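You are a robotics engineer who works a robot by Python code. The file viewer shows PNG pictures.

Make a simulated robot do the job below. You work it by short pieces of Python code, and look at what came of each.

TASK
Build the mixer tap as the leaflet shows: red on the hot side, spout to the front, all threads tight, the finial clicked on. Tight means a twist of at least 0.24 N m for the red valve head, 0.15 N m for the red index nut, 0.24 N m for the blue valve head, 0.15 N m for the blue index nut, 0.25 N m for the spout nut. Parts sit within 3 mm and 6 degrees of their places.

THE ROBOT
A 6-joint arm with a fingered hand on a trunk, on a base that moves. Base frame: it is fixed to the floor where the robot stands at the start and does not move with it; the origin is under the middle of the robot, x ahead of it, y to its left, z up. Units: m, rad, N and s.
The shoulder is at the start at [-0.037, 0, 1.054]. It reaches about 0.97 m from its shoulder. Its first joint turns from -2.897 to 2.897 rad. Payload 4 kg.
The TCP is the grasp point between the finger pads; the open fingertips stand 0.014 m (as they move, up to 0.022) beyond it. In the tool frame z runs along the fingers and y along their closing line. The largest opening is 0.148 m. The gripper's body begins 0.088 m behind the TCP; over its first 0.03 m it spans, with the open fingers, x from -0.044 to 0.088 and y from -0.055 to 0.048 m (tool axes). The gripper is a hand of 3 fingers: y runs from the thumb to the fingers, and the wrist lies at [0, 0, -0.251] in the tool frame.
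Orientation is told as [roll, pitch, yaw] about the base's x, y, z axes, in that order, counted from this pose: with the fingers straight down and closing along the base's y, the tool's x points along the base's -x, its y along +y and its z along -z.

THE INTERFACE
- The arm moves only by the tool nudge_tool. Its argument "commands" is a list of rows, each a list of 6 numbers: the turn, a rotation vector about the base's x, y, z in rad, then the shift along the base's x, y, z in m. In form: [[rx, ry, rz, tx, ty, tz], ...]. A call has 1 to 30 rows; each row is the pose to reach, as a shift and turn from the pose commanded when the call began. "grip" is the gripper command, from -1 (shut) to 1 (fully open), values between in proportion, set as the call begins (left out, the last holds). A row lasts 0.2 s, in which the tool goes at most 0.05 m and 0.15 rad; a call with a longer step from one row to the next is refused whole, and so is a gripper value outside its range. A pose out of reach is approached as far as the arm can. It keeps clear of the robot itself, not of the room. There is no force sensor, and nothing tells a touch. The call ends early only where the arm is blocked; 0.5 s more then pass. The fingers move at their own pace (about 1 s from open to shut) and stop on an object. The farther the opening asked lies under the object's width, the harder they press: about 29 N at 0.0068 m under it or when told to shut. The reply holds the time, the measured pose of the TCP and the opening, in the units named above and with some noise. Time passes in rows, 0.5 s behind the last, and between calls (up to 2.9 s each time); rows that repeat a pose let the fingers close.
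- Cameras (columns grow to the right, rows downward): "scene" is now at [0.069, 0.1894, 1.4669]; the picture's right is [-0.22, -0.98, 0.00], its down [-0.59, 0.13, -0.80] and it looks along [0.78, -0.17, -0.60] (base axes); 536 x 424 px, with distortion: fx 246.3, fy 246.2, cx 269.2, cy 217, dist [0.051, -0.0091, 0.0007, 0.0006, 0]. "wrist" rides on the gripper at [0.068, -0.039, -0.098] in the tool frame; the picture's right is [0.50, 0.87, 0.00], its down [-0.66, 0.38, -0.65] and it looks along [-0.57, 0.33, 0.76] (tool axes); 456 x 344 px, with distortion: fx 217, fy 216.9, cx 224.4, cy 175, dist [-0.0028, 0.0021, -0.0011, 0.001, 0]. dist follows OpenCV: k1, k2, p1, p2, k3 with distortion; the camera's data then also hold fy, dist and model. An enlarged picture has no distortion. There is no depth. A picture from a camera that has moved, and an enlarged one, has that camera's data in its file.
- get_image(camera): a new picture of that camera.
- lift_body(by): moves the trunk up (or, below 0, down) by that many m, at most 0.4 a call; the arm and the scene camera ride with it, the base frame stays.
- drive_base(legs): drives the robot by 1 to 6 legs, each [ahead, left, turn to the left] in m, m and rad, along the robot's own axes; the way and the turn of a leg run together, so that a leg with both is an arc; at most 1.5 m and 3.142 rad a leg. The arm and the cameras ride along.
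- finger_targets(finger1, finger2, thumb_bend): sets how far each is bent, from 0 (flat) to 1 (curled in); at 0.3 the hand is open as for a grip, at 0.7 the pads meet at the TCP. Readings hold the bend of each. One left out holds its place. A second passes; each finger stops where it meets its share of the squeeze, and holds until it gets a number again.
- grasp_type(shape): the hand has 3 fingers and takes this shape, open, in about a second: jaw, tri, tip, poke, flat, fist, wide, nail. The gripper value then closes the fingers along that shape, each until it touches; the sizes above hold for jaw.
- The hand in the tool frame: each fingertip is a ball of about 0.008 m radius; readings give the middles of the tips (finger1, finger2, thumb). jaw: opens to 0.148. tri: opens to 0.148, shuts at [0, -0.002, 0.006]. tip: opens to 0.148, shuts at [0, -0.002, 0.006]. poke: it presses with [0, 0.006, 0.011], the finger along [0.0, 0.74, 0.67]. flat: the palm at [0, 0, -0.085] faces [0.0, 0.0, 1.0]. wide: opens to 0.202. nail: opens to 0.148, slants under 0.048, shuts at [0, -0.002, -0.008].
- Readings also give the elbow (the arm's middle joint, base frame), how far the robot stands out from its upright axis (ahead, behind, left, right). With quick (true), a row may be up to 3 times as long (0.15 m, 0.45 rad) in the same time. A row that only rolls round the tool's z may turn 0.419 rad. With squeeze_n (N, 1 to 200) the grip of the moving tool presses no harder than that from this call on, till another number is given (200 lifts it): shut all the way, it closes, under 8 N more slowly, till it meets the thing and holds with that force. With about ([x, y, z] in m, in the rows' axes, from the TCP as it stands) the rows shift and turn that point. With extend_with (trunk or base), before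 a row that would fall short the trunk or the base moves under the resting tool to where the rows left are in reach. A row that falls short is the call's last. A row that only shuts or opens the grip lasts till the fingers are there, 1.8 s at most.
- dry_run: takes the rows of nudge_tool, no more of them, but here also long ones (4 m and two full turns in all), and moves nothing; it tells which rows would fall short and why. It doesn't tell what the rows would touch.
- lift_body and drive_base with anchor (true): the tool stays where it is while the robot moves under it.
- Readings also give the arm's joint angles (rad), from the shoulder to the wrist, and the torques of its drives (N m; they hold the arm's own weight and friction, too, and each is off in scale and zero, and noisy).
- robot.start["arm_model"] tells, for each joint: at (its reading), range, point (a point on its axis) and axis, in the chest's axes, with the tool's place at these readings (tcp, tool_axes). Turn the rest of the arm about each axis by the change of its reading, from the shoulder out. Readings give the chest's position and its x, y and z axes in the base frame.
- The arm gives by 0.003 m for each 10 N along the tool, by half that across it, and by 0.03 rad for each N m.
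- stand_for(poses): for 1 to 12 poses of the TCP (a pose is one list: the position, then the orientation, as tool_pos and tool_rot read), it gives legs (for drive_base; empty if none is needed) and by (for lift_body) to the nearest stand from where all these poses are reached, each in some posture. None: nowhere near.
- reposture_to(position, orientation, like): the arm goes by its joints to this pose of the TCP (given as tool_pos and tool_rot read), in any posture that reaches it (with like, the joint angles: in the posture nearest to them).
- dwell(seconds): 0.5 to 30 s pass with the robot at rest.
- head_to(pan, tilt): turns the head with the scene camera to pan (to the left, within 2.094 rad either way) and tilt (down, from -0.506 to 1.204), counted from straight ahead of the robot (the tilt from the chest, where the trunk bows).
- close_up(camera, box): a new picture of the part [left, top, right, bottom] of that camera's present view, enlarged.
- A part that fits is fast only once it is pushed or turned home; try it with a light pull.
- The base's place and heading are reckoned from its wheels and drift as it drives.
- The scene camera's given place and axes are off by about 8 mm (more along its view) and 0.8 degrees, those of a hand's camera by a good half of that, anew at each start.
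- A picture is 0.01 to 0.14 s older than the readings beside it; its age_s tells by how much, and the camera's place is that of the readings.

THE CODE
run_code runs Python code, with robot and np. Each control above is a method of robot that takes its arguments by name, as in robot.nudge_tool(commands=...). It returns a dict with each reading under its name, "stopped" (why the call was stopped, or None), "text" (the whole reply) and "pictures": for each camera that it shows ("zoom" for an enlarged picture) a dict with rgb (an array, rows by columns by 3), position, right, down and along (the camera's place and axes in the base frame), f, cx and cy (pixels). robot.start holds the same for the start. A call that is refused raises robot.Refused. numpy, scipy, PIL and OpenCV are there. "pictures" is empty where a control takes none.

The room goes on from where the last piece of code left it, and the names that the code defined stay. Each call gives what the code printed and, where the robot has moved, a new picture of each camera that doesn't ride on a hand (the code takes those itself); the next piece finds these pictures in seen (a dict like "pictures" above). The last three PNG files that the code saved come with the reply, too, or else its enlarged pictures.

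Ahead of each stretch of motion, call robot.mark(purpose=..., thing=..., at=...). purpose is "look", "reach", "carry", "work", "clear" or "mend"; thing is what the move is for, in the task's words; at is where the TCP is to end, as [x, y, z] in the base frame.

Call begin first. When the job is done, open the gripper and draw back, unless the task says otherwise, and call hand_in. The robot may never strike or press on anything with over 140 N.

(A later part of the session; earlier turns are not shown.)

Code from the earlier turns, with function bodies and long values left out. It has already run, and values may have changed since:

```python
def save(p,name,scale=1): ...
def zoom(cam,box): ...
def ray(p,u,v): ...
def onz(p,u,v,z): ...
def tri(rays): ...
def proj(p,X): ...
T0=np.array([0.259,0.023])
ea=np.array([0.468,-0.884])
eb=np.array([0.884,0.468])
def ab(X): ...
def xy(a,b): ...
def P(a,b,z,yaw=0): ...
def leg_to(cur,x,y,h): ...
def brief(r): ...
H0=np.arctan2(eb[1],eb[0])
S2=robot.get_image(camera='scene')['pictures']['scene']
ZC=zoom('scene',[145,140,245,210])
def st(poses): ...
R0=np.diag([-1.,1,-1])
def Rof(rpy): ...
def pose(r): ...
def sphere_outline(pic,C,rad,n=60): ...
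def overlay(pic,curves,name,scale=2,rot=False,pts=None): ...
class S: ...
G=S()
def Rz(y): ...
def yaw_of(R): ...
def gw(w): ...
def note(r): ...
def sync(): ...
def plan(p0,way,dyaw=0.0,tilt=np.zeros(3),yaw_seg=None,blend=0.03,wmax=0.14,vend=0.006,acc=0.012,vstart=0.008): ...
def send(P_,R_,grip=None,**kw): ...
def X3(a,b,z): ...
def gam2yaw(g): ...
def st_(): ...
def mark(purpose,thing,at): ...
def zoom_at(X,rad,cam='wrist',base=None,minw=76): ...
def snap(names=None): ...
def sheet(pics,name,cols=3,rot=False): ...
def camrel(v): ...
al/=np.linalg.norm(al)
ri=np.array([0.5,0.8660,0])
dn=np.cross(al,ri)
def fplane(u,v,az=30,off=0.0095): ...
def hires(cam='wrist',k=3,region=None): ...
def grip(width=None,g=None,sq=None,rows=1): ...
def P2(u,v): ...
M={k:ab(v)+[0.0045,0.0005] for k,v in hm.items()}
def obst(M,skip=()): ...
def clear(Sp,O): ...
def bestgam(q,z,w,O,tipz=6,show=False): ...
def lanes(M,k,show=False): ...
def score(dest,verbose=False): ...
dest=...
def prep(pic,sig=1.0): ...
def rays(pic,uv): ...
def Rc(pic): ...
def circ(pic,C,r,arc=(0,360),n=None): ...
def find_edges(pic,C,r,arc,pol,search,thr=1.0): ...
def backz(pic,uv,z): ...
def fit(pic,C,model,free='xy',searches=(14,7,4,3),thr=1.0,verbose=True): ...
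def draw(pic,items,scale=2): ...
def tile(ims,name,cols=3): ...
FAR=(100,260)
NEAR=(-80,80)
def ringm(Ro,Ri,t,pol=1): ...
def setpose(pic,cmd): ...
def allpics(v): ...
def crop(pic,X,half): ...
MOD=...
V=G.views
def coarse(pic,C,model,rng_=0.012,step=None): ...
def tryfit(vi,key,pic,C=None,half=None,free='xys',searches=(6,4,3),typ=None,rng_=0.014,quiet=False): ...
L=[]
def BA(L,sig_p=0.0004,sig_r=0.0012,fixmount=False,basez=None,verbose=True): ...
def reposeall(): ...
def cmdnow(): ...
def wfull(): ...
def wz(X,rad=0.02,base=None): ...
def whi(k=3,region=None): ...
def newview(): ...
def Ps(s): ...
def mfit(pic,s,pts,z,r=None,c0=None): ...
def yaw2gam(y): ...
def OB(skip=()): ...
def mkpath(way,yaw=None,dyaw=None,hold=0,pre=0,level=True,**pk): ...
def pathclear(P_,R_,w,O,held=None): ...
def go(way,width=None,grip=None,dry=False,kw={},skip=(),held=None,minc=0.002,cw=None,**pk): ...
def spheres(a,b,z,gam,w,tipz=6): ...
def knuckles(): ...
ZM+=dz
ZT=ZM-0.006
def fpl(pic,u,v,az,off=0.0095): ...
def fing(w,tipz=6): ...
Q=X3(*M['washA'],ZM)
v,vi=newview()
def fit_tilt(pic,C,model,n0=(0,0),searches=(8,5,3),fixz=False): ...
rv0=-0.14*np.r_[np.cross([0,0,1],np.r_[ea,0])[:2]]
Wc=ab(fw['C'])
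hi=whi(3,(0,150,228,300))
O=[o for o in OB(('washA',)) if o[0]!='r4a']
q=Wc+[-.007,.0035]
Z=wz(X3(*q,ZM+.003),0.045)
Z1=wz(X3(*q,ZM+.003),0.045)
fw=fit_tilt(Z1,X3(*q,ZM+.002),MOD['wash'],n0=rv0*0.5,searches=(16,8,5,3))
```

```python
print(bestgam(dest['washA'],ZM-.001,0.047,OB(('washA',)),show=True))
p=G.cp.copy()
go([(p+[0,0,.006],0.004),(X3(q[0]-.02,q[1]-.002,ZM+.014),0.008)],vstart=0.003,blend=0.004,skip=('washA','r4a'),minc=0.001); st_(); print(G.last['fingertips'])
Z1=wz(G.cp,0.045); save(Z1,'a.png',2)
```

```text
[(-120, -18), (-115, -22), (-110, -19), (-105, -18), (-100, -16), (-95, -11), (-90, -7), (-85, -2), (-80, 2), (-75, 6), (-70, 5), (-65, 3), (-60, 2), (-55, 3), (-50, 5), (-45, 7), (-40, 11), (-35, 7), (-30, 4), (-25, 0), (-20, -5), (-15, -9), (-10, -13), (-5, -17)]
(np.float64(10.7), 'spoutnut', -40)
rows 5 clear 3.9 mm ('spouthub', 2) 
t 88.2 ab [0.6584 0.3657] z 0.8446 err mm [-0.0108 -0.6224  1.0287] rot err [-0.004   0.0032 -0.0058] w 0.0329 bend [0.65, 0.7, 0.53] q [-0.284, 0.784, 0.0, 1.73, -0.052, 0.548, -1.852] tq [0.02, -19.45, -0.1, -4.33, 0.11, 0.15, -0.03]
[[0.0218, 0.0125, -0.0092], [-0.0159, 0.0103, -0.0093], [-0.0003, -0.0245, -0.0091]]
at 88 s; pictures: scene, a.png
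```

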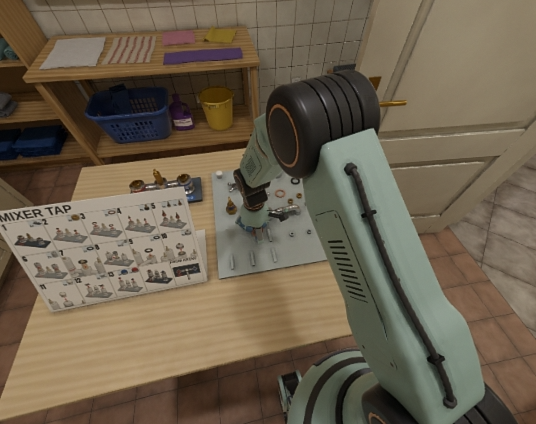

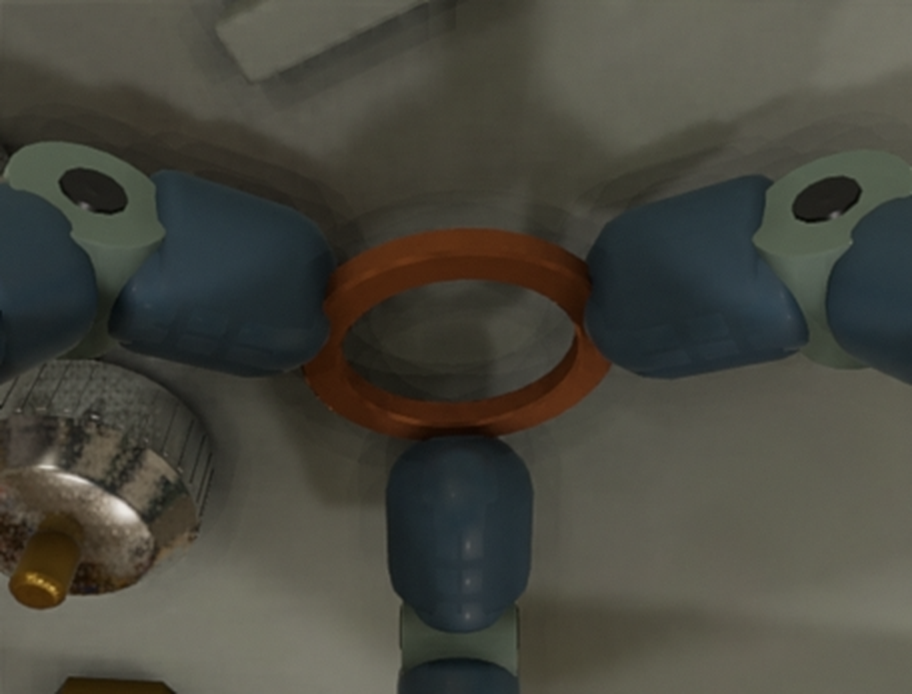

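```python
D=X3(*dest['washA'],ZM+0.0005)
go([(X3(0.595,0.385,ZM+.03),0.02),(D+[0,0,.022],0.015),(D,0.008)],yaw=gam2yaw(-40),yaw_seg=[0],blend=0.015,vend=0.003,skip=('washA',),held=(.02,.001),cw=0.047,minc=0.003); st_()
Z1=wz(G.cp,0.045); save(Z1,'a.png',1.5); M['washA']=np.array(dest['washA'])
```

```text
rows 10 clear 3.8 mm ('spouthub', 0) 
t 90.5 ab [0.5654 0.431 ] z 0.8303 err mm [-0.124  -0.248   0.2287] rot err [0.0004 0.005  0.003 ] w 0.033 bend [0.65, 0.7, 0.53] q [-0.398, 0.993, 0.0, 1.306, -0.045, 0.766, -1.496] tq [-0.41, -22.58, 0.04, -5.18, 0.05, -0.06, -0.01]
at 91 s; pictures: scene, a.png
```

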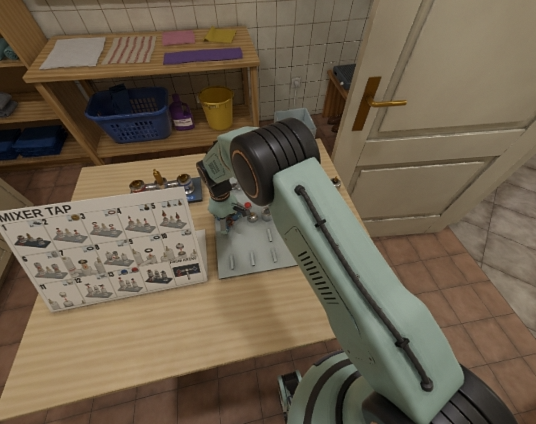

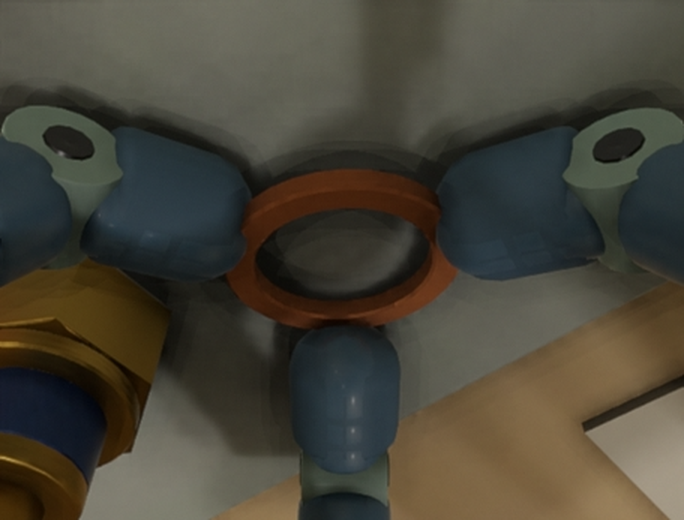

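```python
p=G.cp.copy(); home=X3(0.86,0.17,1.20)
mark('clear','copper washer',home)
go([(np.r_[p[:2],0.94],0.02),(X3(0.70,0.32,1.06),0.045),(home,0.045)],yaw=gam2yaw(-70),yaw_seg=[1,2],width=0.047,pre=3,blend=0.04,vstart=0.004,skip=('washA',)); st_()
Za=zoom('scene',[205,155,345,265]); save(Za,'a.png',2)
mark('look','floor round the left end of the table',home)
r=note(robot.head_to(pan=1.1,tilt=0.75)); S3=robot.get_image(camera='scene')['pictures']['scene']; save(S3,'b.png',2); print(r['stands out'])
```

```text
rows 21 clear 10.9 mm ('bluehead', 0) 
t 95.8 ab [0.8604 0.1702] z 1.2007 err mm [0.04 0.08 0.7 ] rot err [-0.0041  0.0029  0.0026] w 0.048 bend [0.61, 0.62, 0.49] q [0.202, -0.262, 0.0, 2.098, 0.017, 1.22, -1.609] tq [0.7, -5.0, 0.23, -7.06, -0.06, 0.15, -0.04]
[0.371, 0.26, 0.412, 0.26]
at 98 s; pictures: scene, a.png, b.png
```

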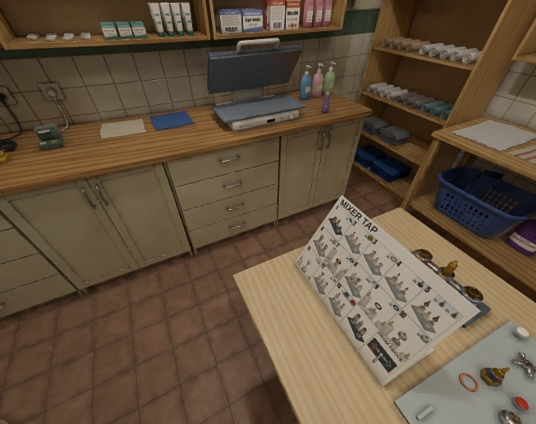

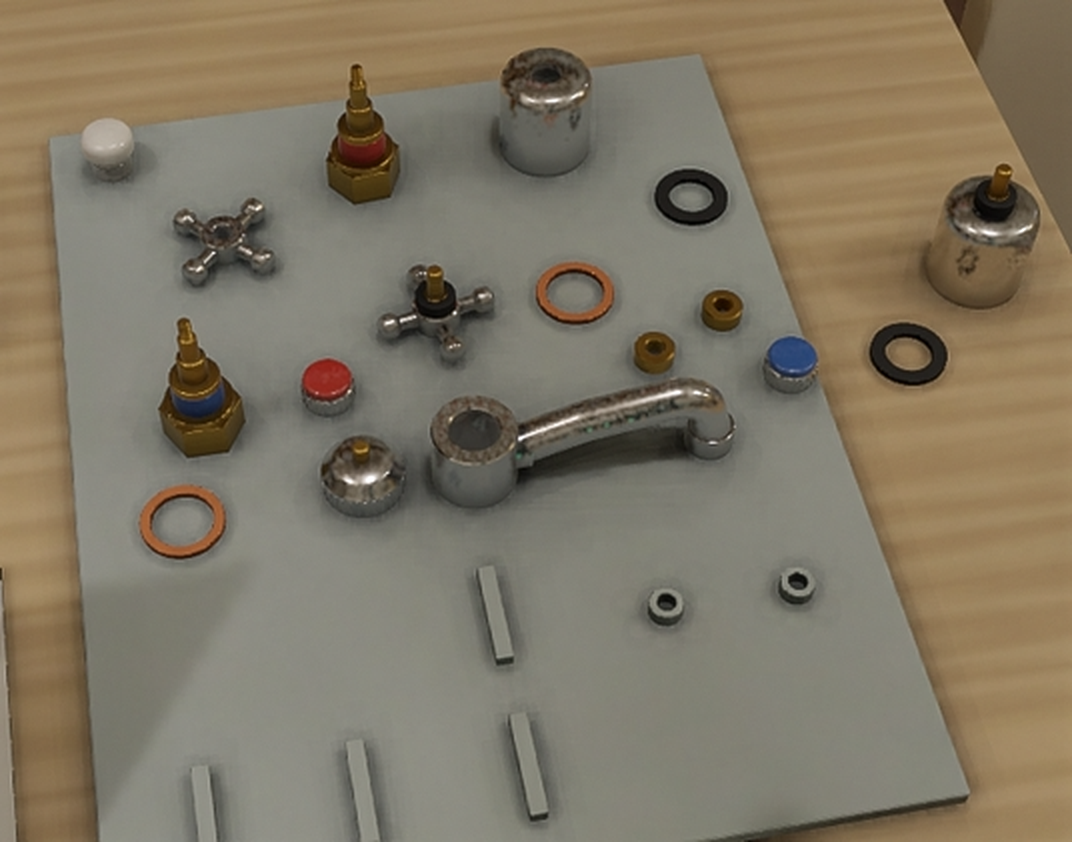

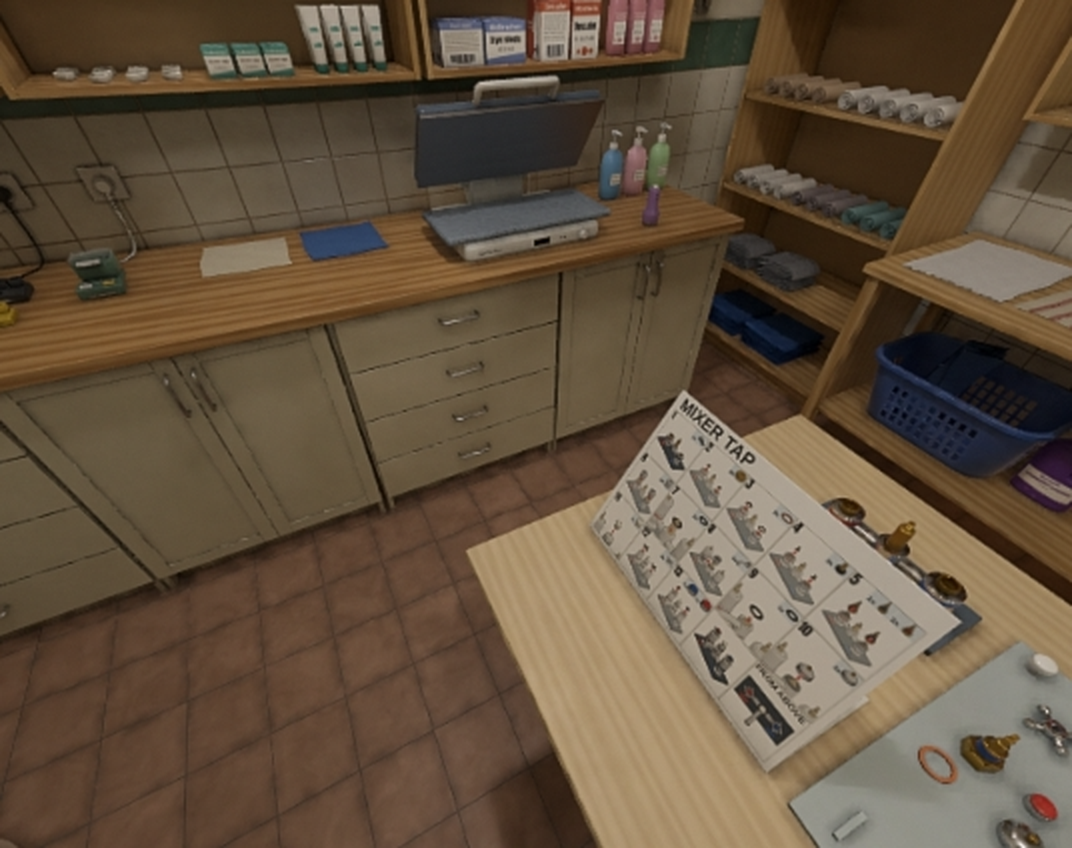

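```python
for n,(u,v_,z) in dict(f1=(165,588,0),f2=(388,510,0),f3=(553,452,0),top1=(10,378,.9),top2=(742,220,.9),shelf=(866,266,.8),shelfb=(812,412,0.1),tc=(468,551,ZT),tc2=(801,415,ZT),tc3=(1071,605,ZT),tall=(706,338,0.05)).items(): print(n,ab(onz(S3,*P2(u,v_),z)))
for n,(u,v_,z) in dict(sleg=(213,316,0),slegR=(530,276,0.1),stop=(82,150,.8),stop2=(537,116,.8),tub=(570,272,0.0),edge=(209,318,ZT),edge2=(666,261,ZT)).items(): print(n,ab(onz(S2,*P2(u,v_),z)))
print(ab(G.last['robot x, y, heading']),G.last['robot x, y, heading'][2]-H0)
```

```text
f1 [-0.8814 -0.8316]
f2 [-0.8636 -0.0791]
f3 [-0.8499  0.6599]
top1 [-0.7996 -0.7145]
top2 [-0.7958  1.3821]
shelf [-0.4617  1.6602]
shelfb [-0.456   1.7711]
tc [0.0154 0.0048]
tc2 [0.0193 0.8096]
tc3 [0.5269 0.8079]
tall [-1.2149  1.8382]
sleg [-0.5595  1.9183]
slegR [0.8844 1.7878]
stop [-0.473   1.6948]
stop2 [0.8981 1.6854]
tub [1.1118 1.9086]
edge [0.0092 0.8275]
edge2 [1.0292 0.8191]
[ 0.8033 -0.1224] -0.0018992318112690532
at 98 s; pictures: none, as the robot has not moved
```

```python
mark('reach','tap and parts from the far side',X3(0.63,0.9,1.2))
r=note(robot.head_to(pan=-0.25,tilt=0.95))
cur=list(r['robot x, y, heading']); legs=[]
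for a,b,h in ((-0.05,-0.30,0),(-0.40,0.05,-np.pi/2),(-0.40,0.82,-np.pi/2),(0.02,1.24,-np.pi),(0.69,1.21,-np.pi)):
    t=[*xy(a,b),H0+h]; legs.append(leg_to(cur,*t)); cur=t
print(np.round(legs,3))
r=note(robot.drive_base(legs=legs)); brief(r); sync(); print(ab(r['robot x, y, heading']),r['stands out'])
S4=robot.get_image(camera='scene')['pictures']['scene']; save(S4,'a.png',2)
```

```text
[[-0.179  0.853  0.002]
 [-0.     0.55  -1.571]
 [ 0.     0.77   0.   ]
 [ 0.     0.66  -1.571]
 [ 0.03   0.67   0.   ]]
{'clock': 131.2, 'tool_pos': [1.3883, -0.0645, 1.2], 'tool_rot': [-0.003, 0.005, -2.793], 'width': 0.048, 'bend': [0.61, 0.62, 0.49], 'joint angles': [0.201, -0.26, 0.0, 2.098, 0.016, 1.222, -1.607], 'joint torques': [0.41, -5.03, 0.33, -6.69, -0.01, 0.08, 0.01], 'robot x, y, heading': [1.6686, 0.0293, -2.625], 'chest position': [1.7078, 0.0501, 1.1613], 'trunk travel left (down, up)': [-0.306, 0.011], 'stopped': None}
[0.6541 1.249 ] [0.37, 0.26, 0.349, 0.26]
at 131 s; pictures: scene, a.png
```

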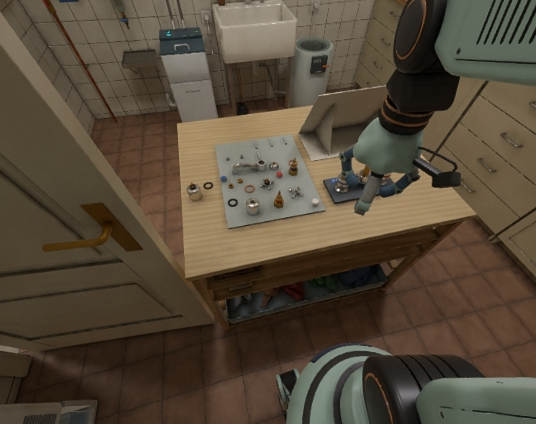

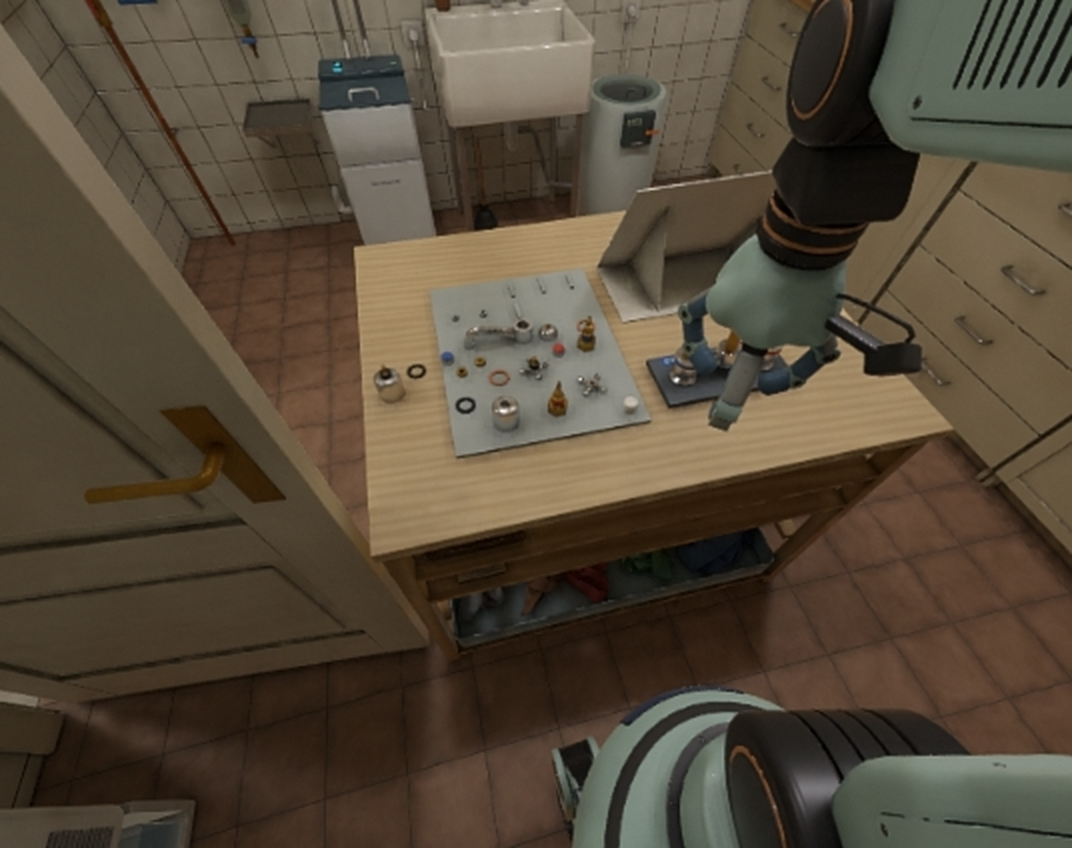

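```python
v,vi=newview()
hs=[(466,405,'oringB',ZM),(499,378,'washB',ZM),(416,371,'oringA',ZT),(630,403,'finial',ZM+.02),(558,349,'rednut',ZM+.015),(447,357,'bluenut',ZM+.015)]
def rigid(A,B):
    A=np.array(A);B=np.array(B);a=A-A.mean(0);b=B-B.mean(0)
    th=np.arctan2((a[:,0]*b[:,1]-a[:,1]*b[:,0]).sum(),(a*b).sum()); Rm=np.array([[np.cos(th),-np.sin(th)],[np.sin(th),np.cos(th)]]); t=B.mean(0)-Rm@A.mean(0)
    return Rm,t,(A@Rm.T+t-B)
def register(A,B):
    global T0,ea,eb,H0
    Rm,t,res=rigid(A,B); T0=t; ea=Rm[:,0]; eb=Rm[:,1]; H0=np.arctan2(eb[1],eb[0]); print('res mm',(res*1e3).round(1).tolist(),'H0',H0)
register([M[k] for _,_,k,_ in hs],[onz(S4,*P2(u,v_),z)[:2] for u,v_,k,z in hs])
print('robot',ab(G.last['robot x, y, heading']),G.last['robot x, y, heading'][2]-H0+np.pi)
for n,(u,v_,z) in dict(e1=(373,556,ZT),e2=(952,428,ZT),leg=(452,655,0.05),leg2=(770,582,0.05),door=(428,645,0.0),door2=(100,700,0.0),handle=(88,496,1.05)).items(): print(n,ab(onz(S4,*P2(u,v_),z)))
save(v['full'],'a.png',2); save(zoom('scene',[180,210,480,380]),'b.png',2)
```

```text
res mm [[3.2, 1.2], [2.1, 1.8], [0.0, 1.9], [1.5, -0.8], [-3.6, -1.0], [-3.2, -3.1]] H0 0.5058231152402988
robot [0.6621 1.2147] 0.010769538349494567
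e1 [1.0305 0.8329]
e2 [0.02   0.8286]
leg [1.017  0.8142]
leg2 [0.0491 0.8329]
door [1.087  0.7584]
door2 [1.9539 0.6758]
handle [1.272  0.7929]
at 131 s; pictures: a.png, b.png
```

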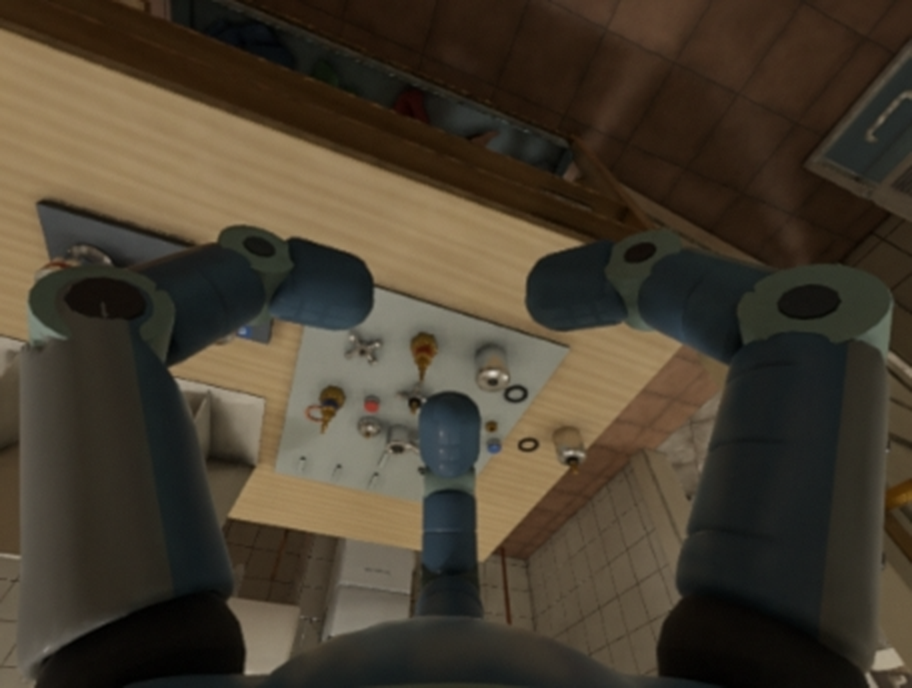

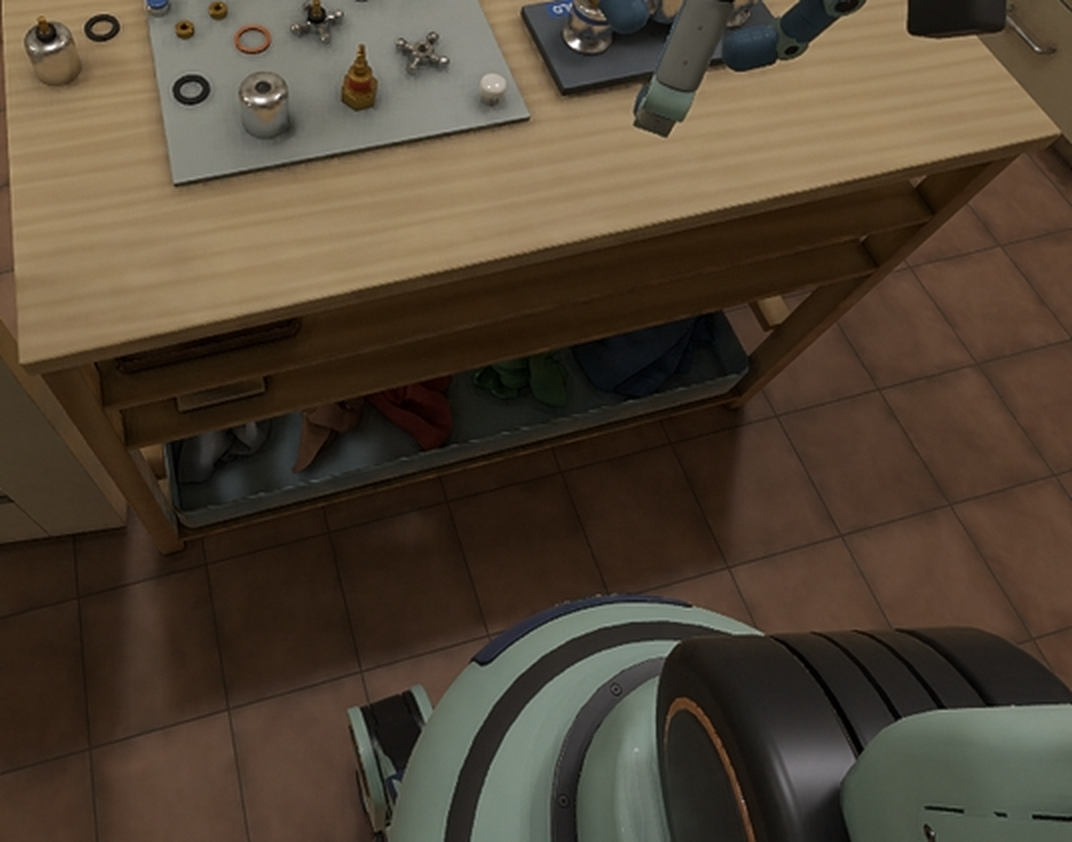

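```python
A=[];Bq=[]; ims=[]
for k,z in (('oringB',ZM),('oringA',ZT),('seatB',ZM)):
    Z=wz(X3(*M[k],z),0.03,base=v['full']); f=tryfit(vi,k,Z,X3(*M[k],z),half=70,free='xy',rng_=0.02); A.append(M[k]); Bq.append(f['C'][:2]); ims.append(draw(f['pic'],[(f['C'],f['model'])],1.5))
print([ (ab(b)-a)*1e3 for a,b in zip(A,Bq)])
off=np.mean([b-xy(*a) for a,b in zip(A,Bq)],0); T0=T0+off
print('robot',ab(G.last['robot x, y, heading']))
tile(ims,'a.png')
last=G.last; yw=gam2yaw(90)
for pts in ([(.273,.6,1.0),(.565,.431,.83),(.98,.512,.88),(.93,.465,.825),(.707,.432,.86)],[(.66,.45,.83)],[(.66,.42,.83)],[(.66,.40,.83)],[(.66,.38,.83)],[(.66,.36,.83)]):
    print(pts,st([P(*q,yw) for q in pts]))
```

```text
17 oringB [0.8483 0.5832] z 0.8296 r0 18.73 [53, 53, 43, 43] rms 0.31
17 oringA [0.9284 0.4725] z 0.8236 r0 18.73 [53, 53, 43, 43] rms 0.47
17 seatB [0.8434 0.5031] z 0.8296 r0 9.70 [53, 53] rms 0.25
[array([-1.1922,  1.9293]), array([-1.6112,  7.4576]), array([-0.8864,  2.3252])]
robot [0.6633 1.2108]
[(0.273, 0.6, 1.0), (0.565, 0.431, 0.83), (0.98, 0.512, 0.88), (0.93, 0.465, 0.825), (0.707, 0.432, 0.86)] None
[(0.66, 0.45, 0.83)] None
[(0.66, 0.42, 0.83)] None
[(0.66, 0.4, 0.83)] None
[(0.66, 0.38, 0.83)] None
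[(0.66, 0.36, 0.83)] None
at 131 s; pictures: scene, a.png
```

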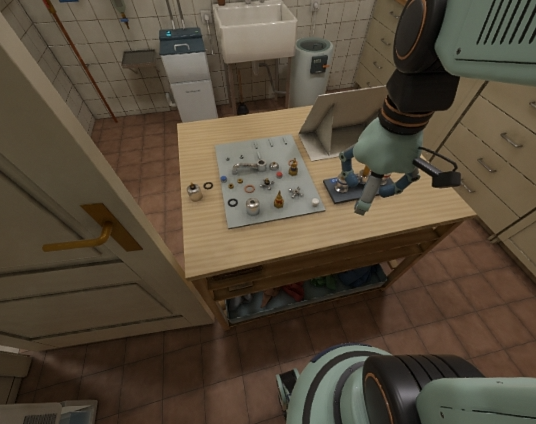

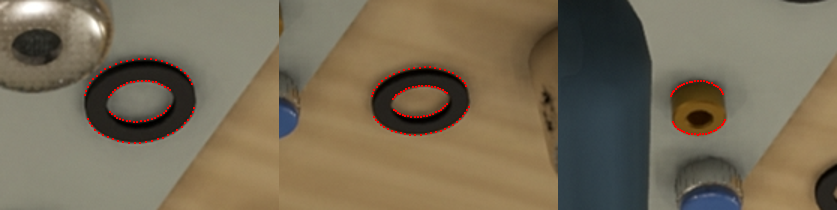

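```python
r=note(robot.drive_base(legs=[leg_to(G.last['robot x, y, heading'],*xy(0.68,1.092),H0+np.pi)])); brief(r); sync(); print(ab(r['robot x, y, heading']))
for q in [(.273,.6,1.08),(.565,.431,.826),(.565,.431,.93),(.98,.512,.95),(.93,.468,.82),(.707,.432,.86),(.707,.432,1.05)]:
    print(q,robot.dry_run(commands=[[0,0,0,*map(float,X3(*q)-G.cp)]])['text'].split('\n')[0][:150])
v,vi=newview(); S5=robot.get_image(camera='scene')['pictures']['scene']; save(v['full'],'a.png',1.5)
```

```text
{'clock': 132.8, 'tool_pos': [1.2907, -0.1317, 1.2006], 'tool_rot': [-0.005, 0.004, -2.807], 'width': 0.048, 'bend': [0.61, 0.62, 0.49], 'joint angles': [0.201, -0.26, 0.0, 2.098, 0.016, 1.222, -1.607], 'joint torques': [0.28, -5.1, 0.23, -6.91, -0.04, -0.01, 0.06], 'robot x, y, heading': [1.5743, -0.039, -2.633], 'chest position': [1.6109, -0.0205, 1.161], 'trunk travel left (down, up)': [-0.306, 0.011], 'stopped': None}
[0.6773 1.0952]
(0.273, 0.6, 1.08) every row is in reach
(0.565, 0.431, 0.826) every row is in reach
(0.565, 0.431, 0.93) every row is in reach
(0.98, 0.512, 0.95) every row is in reach
(0.93, 0.468, 0.82) every row is in reach
(0.707, 0.432, 0.86) every row is in reach
(0.707, 0.432, 1.05) every row is in reach
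at 133 s; pictures: scene, a.png
```

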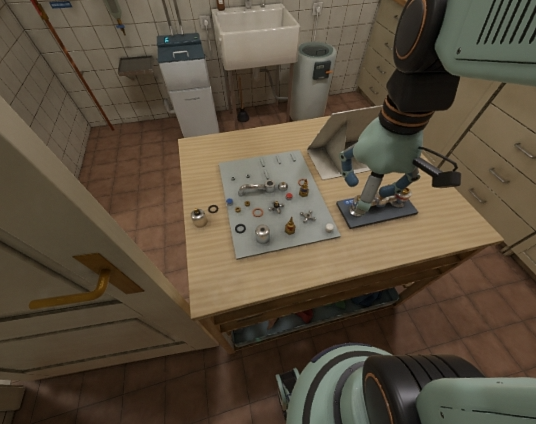

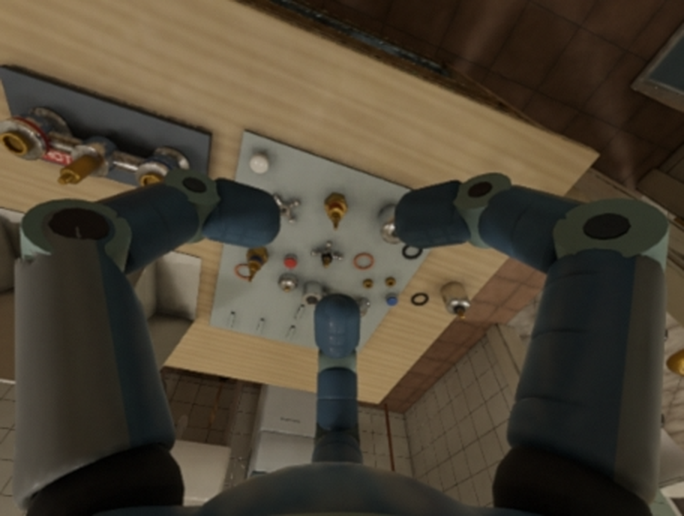

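```python
yw=np.mean([G.last['tool_rot'][2],yaw_of(Rc(robot.get_image(camera='wrist')['pictures']['wrist'])@np.stack([ri,dn,al],1).T)])
G.cR=Rz(yw)@R0; G.cp[2]=1.20
v,vi=newview(); A=[];Bq=[]; ims=[]
for k,z in (('oringB',ZM),('washB',ZM),('seatB',ZM),('seatA',ZM),('oringA',ZT),('washA',ZM)):
    Z=wz(X3(*M[k],z),0.03,base=v['full']); v['z'][k]=Z; f=tryfit(vi,k,Z,X3(*M[k],z),half=70,free='xy',rng_=0.012); A.append(M[k]); Bq.append(f['C'][:2]); ims.append(draw(f['pic'],[(f['C'],f['model'])],1.2))
tile(ims,'a.png',6)
v['z']['tap']=ZT1=wz(X3(.35,.6,.9),0.11,base=v['full']); save(ZT1,'b.png',2)
for k,q in dict(red=(.275,.6,.91),post=(.353,.6,.94),blue=(.43,.6,.91)).items(): v['z'][k]=wz(X3(*q),0.03,base=v['full'])
sheet([v['z'][k] for k in('red','post','blue')],'c.png')
```

```text
19 oringB [0.8507 0.5754] z 0.8296 r0 18.73 [53, 20, 24, 43] rms 0.28
19 washB [0.7776 0.5214] z 0.8296 r0 19.35 [53, 53, 43, 43] rms 0.22
19 seatB [0.8459 0.4948] z 0.8296 r0 9.70 [53, 53] rms 0.15
19 seatA [0.8068 0.4747] z 0.8296 r0 9.70 [53, 44] rms 0.27
19 oringA [0.9318 0.4627] z 0.8236 r0 18.73 [53, 53, 43, 43] rms 0.32
19 washA [0.5719 0.4192] z 0.8296 r0 19.35 [41, 29, 26, 39] rms 0.26
at 133 s; pictures: a.png, b.png, c.png
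```

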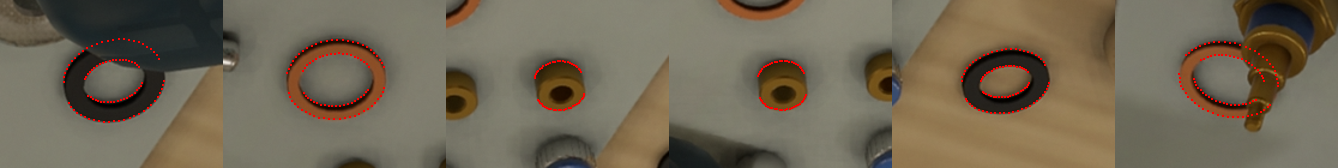

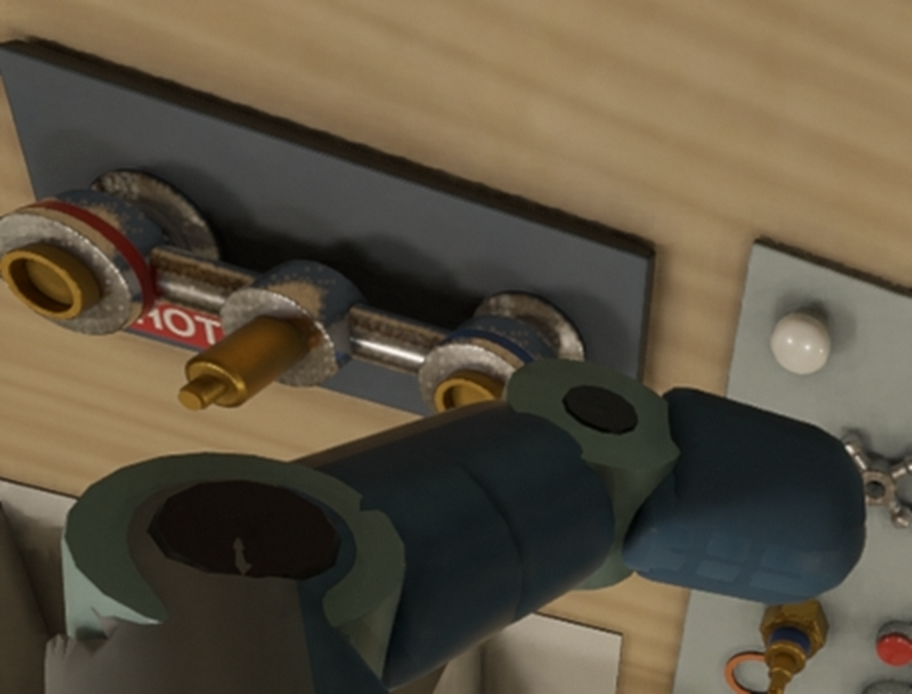

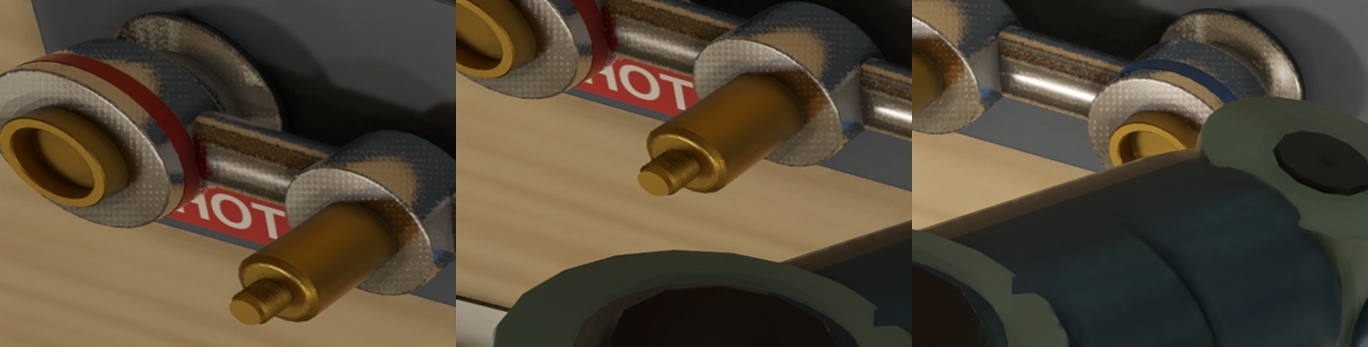

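```python
off=np.mean([b-xy(*a) for a,b in zip(A[:4],Bq[:4])],0); T0=T0+off
M['oringA']=ab(Bq[4]); M['washA']=ab(Bq[5]); M['seatA']=ab(Bq[3]); print(M['oringA'],M['washA'],M['seatA'])
T0o=np.array([0.259,0.023]); eao=np.array([0.468,-0.884]); ebo=np.array([0.884,0.468])
def oldray(pic,u,v_):
    o,d=ray(pic,u,v_); a=np.array([(o[:2]-T0o)@eao+.003,(o[:2]-T0o)@ebo+.003]); da=np.array([d[:2]@eao,d[:2]@ebo])
    return np.r_[xy(*a),o[2]+.002],np.r_[da[0]*ea+da[1]*eb,d[2]]
zr,zp,zb=[v['z'][k] for k in('red','post','blue')]
tp_={}
for k,r1,r2 in (('red',ray(zr,52,161),oldray(ZC,*P2(168,388))),('post',ray(zp,654-456,182),oldray(ZC,*P2(367,246))),('blue',ray(zb,1149-912,152),oldray(ZC,*P2(643,319)))):
    X,e=tri([r1,r2]); tp_[k]=X; print(k,ab(X),X[2],np.round(e,4))
print('neck r',mfit(zr,1,[(0,135),(22,117),(70,135),(104,185),(85,205),(30,186)],tp_['red'][2]))
print('body top',[mfit(zr,1,[(0,78),(25,69),(100,90),(165,170),(166,205),(130,226),(60,212)],tp_['red'][2]-h,c0=tp_['red'])[:2] for h in(.006,.008,.01)],tp_['red'])
for n,(u,v_) in dict(c1=(2,45),c2=(655,252)).items(): print(n,ab(onz(ZT1,*P2(u,v_),ZT+.012)))
```

```text
[0.9304 0.469 ] [0.5706 0.4256] [0.8055 0.481 ]
red [0.2755 0.6109] 0.9086215067425372 [0.0007 0.0006]
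post [0.3546 0.612 ] 0.9551795366724589 [0.0007 0.0006]
blue [0.4328 0.614 ] 0.906744154214866 [0.0019 0.0019]
neck r (array([0.9498, 0.0739, 0.9086]), np.float64(0.013421770325144248), np.float64(0.00019119721824930463))
body top [(array([0.9533, 0.0723, 0.9026]), np.float64(0.024526969681735976)), (array([0.9514, 0.073 , 0.9006]), np.float64(0.024650103365286117)), (array([0.9495, 0.0738, 0.8986]), np.float64(0.024773236954491157))] [0.951  0.0736 0.9086]
c1 [0.2256 0.6668]
c2 [0.4824 0.6738]
at 133 s; pictures: none, as the robot has not moved
```

```python
for i in '1234': M.pop('r'+i+'a',None)
M.pop('seatA0',None)
TAP=dict(red=X3(.2755,.611,.9086),blue=X3(.433,.6135,.9086),post=X3(.3546,.612,.955))
G.tap=[]
def settap(items):
    G.extra=[o for o in G.extra if not o[0].startswith('tap')]
    base=[('red',.025,.900),('red',.0137,.9086),('blue',.025,.900),('blue',.0137,.9086),('post',.02,.898),('post',.011,.946),('post',.0048,.956)]
    G.extra+=[('tap'+k,*ab(TAP[k]),r,z) for k,r,z in base+items]
settap([])
G.extra=[o for o in G.extra if o[0] not in('ped',)]
G.extra+=[('strut',0.43,b,0.004,0.83+(0.47-b)/.13*.17) for b in np.arange(0.35,0.475,0.01)]
def curgam():
    q=G.last['joint angles']; g=yaw2gam(yaw_of(G.cR)); est=np.degrees(-1.58-q[0]-q[6])+120
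    return g+360*np.round((est-g)/360)
def pickgam(q,z,w,O,near=None,good=0.010,lo=-120,hi=165,show=False):
    near=curgam() if near is None else near
    cs={g:clear(spheres(q[0],q[1],z,g,w,7),O)[0] for g in range(0,360,5)}
    best=max(cs.values()); thr=min(good,best-0.001)
    cand=[g for g in range(lo,hi+1,5) if cs[g%360]>=thr]
    g=min(cand,key=lambda g:abs(g-near))
    if show: print([(g_,round(cs[g_]*1e3)) for g_ in range(0,120,5)])
    print('gamma',g,'clear %.1f'%(cs[g%360]*1e3)); return g
def dg(g): return np.radians(g-curgam())
print(curgam())
G.shape='jaw'
for k in('seatA','seatB'): pickgam(M[k],ZM+.014,0.032,OB((k,)),show=True)
Q=X3(*M['seatA'],ZM); mark('reach','seat',Q+[0,0,.014])
r=note(robot.grasp_type(shape='jaw'))
g=pickgam(M['seatA'],ZM+.014,0.032,OB(('seatA',)))
go([(Q+[0,0,.12],0.045),(Q+[0,0,.03],0.02)],dyaw=dg(g),yaw_seg=[0],width=0.032,blend=0.04,skip=('seatA',)); st_()
L1=L; L=[]
def look(k,Q,typ=None,rad=0.03,h=0.005,rng_=0.005,free='xy',keep=True):
    v,vi=newview(); v['z'][k]=Z=wz(Q+[0,0,h],rad,base=v['full']); f=tryfit(vi,k,Z,Q,free=free,rng_=rng_,typ=typ)
    if keep: L.append(f)
    print('offset mm',((f['C']-G.cp)*1e3).round(2)); return v,vi,f
MOD['seat']=[[.0099,.0086,FAR,[-.3,.2,1]],[.0099,0.0004,NEAR,[-.3,.2,1]]]
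v,vi,f=look('seatA',Q)
tile([draw(f['pic'],[(f['C'],f['model'])],1.5),draw(v['full'],[],1.5)],'a.png')
```

```text
110.21828700372117
Traceback (most recent call last):
  File "code77", line 27, in <module>
    for k in('seatA','seatB'): pickgam(M[k],ZM+.014,0.032,OB((k,)),show=True)
                                                          ~~^^^^^^
  File "code46", line 4, in OB
    def OB(skip=()): return obst(M,skip)+[o for o in G.extra if o[0] not in skip]
                            ~~~~^^^^^^^^
  File "code27", line 23, in obst
    for t in np.linspace(0,1,10): c('r'+i+'a',.004,.005,at=M['r'+i+'a']+(M['r'+i+'b']-M['r'+i+'a'])*t)
                                                           ~^^^^^^^^^^^
KeyError: 'r1a'
at 133 s; pictures: none, as the robot has not moved
```

```python
def obst(M,skip=()):
    O=[]
    def c(k,r,h,at=None):
        if k in skip or k not in M: return
        q=M[k] if at is None else at
        O.append((k,q[0],q[1],r,(ZM if M[k][0]<0.886 else ZT)+h))
    for k in('redhead','bluehead'): c(k,.019,.022);c(k,.013,.045);c(k,.006,.09)
    for k in('shroudA','shroudB'): c(k,.0235,.049)
    for k in('oringA','oringB','washB','washA'): c(k,.02,.0035)
    for k in('crossA','crossB'): c(k,.032,.013)
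    for k in('seatA','seatB'): c(k,.01,.01)
    for k in('rednut','bluenut'): c(k,.013,.016)
    c('finial',.014,.028); c('spoutnut',.0195,.018);c('spoutnut',.013,.025);c('spoutnut',.004,.036)
    if 'spouthub' in M and 'spouthub' not in skip:
        c('spouthub',.02,.036)
        for t in np.linspace(0.2,1,12): c('spouthub',.0105,.03+.028*min(1,t*1.2),at=M['spouthub']+(M['spouttip']-M['spouthub'])*t)
    return O
for k in('seatA','seatB'): pickgam(M[k],ZM+.014,0.032,OB((k,)),show=True)
Q=X3(*M['seatA'],ZM); mark('reach','seat',Q+[0,0,.014])
r=note(robot.grasp_type(shape='jaw'))
g=pickgam(M['seatA'],ZM+.014,0.032,OB(('seatA',)))
go([(Q+[0,0,.12],0.045),(Q+[0,0,.03],0.02)],dyaw=dg(g),yaw_seg=[0],width=0.032,blend=0.04,skip=('seatA',)); st_()
L1=L; L=[]
def look(k,Q,typ=None,rad=0.03,h=0.005,rng_=0.005,free='xy',keep=True):
    v,vi=newview(); v['z'][k]=Z=wz(Q+[0,0,h],rad,base=v['full']); f=tryfit(vi,k,Z,Q,free=free,rng_=rng_,typ=typ)
    if keep: L.append(f)
    print('offset mm',((f['C']-G.cp)*1e3).round(2)); return v,vi,f
MOD['seat']=[[.0099,.0086,FAR,[-.3,.2,1]],[.0099,0.0004,NEAR,[-.3,.2,1]]]
v,vi,f=look('seatA',Q)
tile([draw(f['pic'],[(f['C'],f['model'])],1.5),draw(v['full'],[],1.5)],'a.png')
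```

```text
[(0, -5), (5, 0), (10, 4), (15, 9), (20, 8), (25, 6), (30, 4), (35, 0), (40, -3), (45, -6), (50, -9), (55, -11), (60, -14), (65, -15), (70, -17), (75, -18), (80, -19), (85, -19), (90, -18), (95, -19), (100, -17), (105, -17), (110, -15), (115, -10)]
gamma 135 clear 8.7
[(0, -9), (5, -8), (10, -7), (15, -5), (20, -5), (25, -5), (30, -5), (35, -5), (40, -4), (45, -2), (50, 0), (55, 2), (60, 2), (65, 2), (70, 3), (75, 3), (80, 3), (85, 4), (90, 2), (95, -1), (100, -4), (105, -6), (110, -8), (115, -9)]
gamma 85 clear 4.0
gamma 135 clear 8.7
rows 16 clear 9.0 mm ('spouthub', 15) 
t 137.6 ab [0.8057 0.4816] z 0.86 err mm [0.6064 0.1235 0.4287] rot err [ 0.0078 -0.0009 -0.002 ] w 0.0315 bend [0.62, 0.61, 0.62] q [-0.202, 1.011, 0.0, 1.145, -0.03, 0.904, -1.613] tq [-0.31, -23.38, 0.23, -6.05, 0.01, -0.05, -0.01]
20 seatA [0.8049 0.4829] z 0.8296 r0 9.90 [46, 39] rms 0.65
offset mm [  1.36   1.45 -30.  ]
at 138 s; pictures: scene, a.png
```

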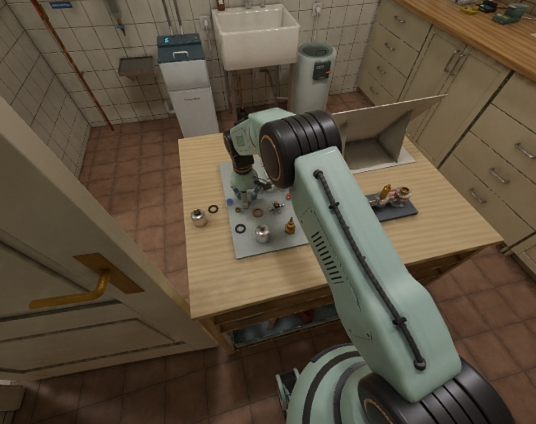

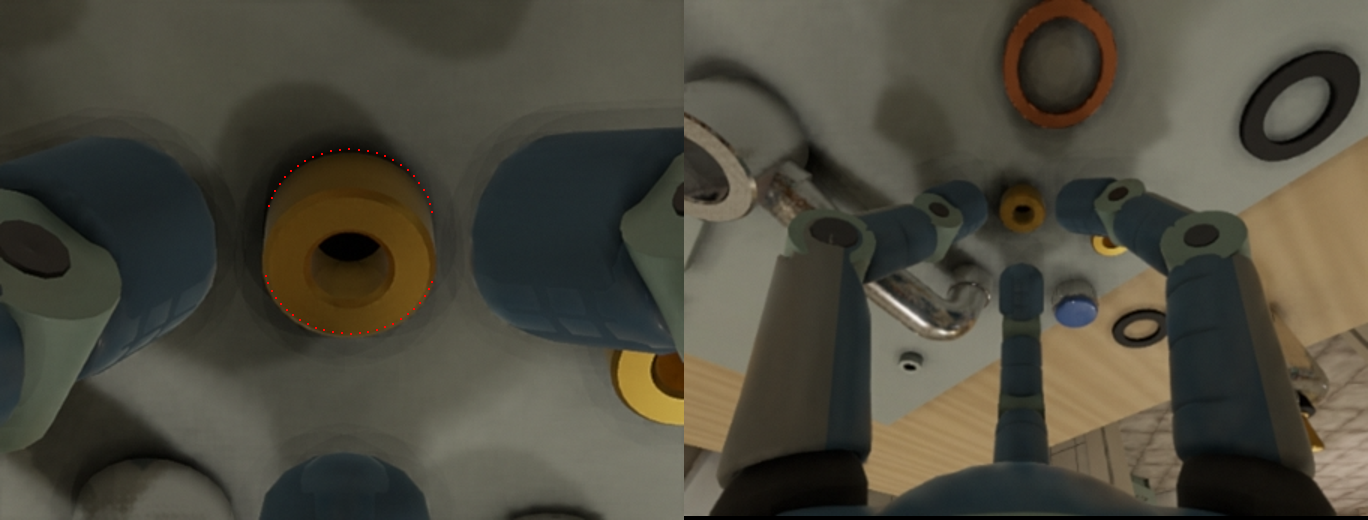

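```python
def addobs(v,vi,items,rng_=0.006):
    for k,z in items:
        Z=v['z'].get(k) or wz(X3(*M[k],z),0.028,base=v['full'])
        if Z is None: continue
        v['z'][k]=Z; L.append(tryfit(vi,k,Z,X3(*M[k],z),free='xyr',rng_=rng_))
L.clear(); 
addobs(v,vi,[('seatA',ZM),('washB',ZM),('oringB',ZM),('oringA',ZT)])
addobs(V[19],19,[('seatA',ZM),('seatB',ZM),('washB',ZM),('oringA',ZT)])
for f_ in L1: f_['key0']=f_.get('key0',f_['key']); f_['key']='old_'+f_['key0']
good=[f_ for f_ in L1 if f_['rms']<0.75]
B=BA(L+good,sig_p=0.0005,sig_r=0.002)
```

```text
20 seatA [0.8052 0.4825] z 0.8296 r0 9.64 [53, 46] rms 0.40
20 washB [0.7761 0.5292] z 0.8296 r0 19.35 [53, 42, 43, 43] rms 0.28
20 oringB [0.8487 0.5826] z 0.8296 r0 18.68 [53, 53, 43, 43] rms 0.17
20 oringA [0.9283 0.4696] z 0.8236 r0 18.47 [44, 50, 43, 43] rms 0.27
19 seatA [0.8053 0.4813] z 0.8296 r0 10.08 [53, 44] rms 0.24
19 seatB [0.8444 0.5013] z 0.8296 r0 10.01 [53, 53] rms 0.19
19 washB [0.7763 0.5277] z 0.8296 r0 19.37 [53, 53, 43, 43] rms 0.10
19 oringA [0.9305 0.469 ] z 0.8236 r0 18.53 [53, 53, 43, 43] rms 0.15
cost 332.32086444524595 2159
mount dt mm [ -0.26  -0.5  -20.25] +- [0.41 0.41 3.58] dr mrad [ 0.7  0.4 -0.5] +- [0.8 0.9 1.1] dz 19.63 +- 3.59
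jump [ 9.75  8.41 15.35]
oring [11.68 18.75  3.28]
seat [ 9.84 -0.29  8.82]
wash [14.54 19.53  2.16]
view 0 [ 0.51 -0.03 -0.47  0.63  2.71  0.13]
view 1 [-0.71 -0.31  0.05 -0.51  1.14  0.24]
view 2 [-0.54  0.02  0.49  0.6  -0.47  0.36]
view 4 [-0.04 -0.54 -0.8  -0.32 -0.74  0.12]
view 5 [ 0.19  0.8  -0.08  0.38 -1.14 -0.48]
view 6 [-0.25 -0.19  0.1   2.94  0.82 -1.92]
view 7 [-0.56  0.08  0.27 -0.07 -0.07  0.  ]
view 9 [ 0.21 -0.5   0.33 -3.12 -1.29 -2.26]
view 10 [ 0.17 -0.5   0.23 -0.7  -0.21 -0.13]
view 11 [ 0.96  0.68  0.84 -0.24  0.19 -0.01]
view 12 [-0.58 -0.32 -0.86 -3.79  3.47  2.16]
view 15 [ 0.54  0.67  0.51  0.97 -0.7  -0.  ]
view 19 [ 0.41  0.1  -0.16 -0.37 -2.25 -3.72]
view 20 [-0.41 -0.01 -0.12 -5.19 -0.13  5.57]
at 138 s; pictures: 416_zoom.png, 417_zoom.png, 418_zoom.png
```

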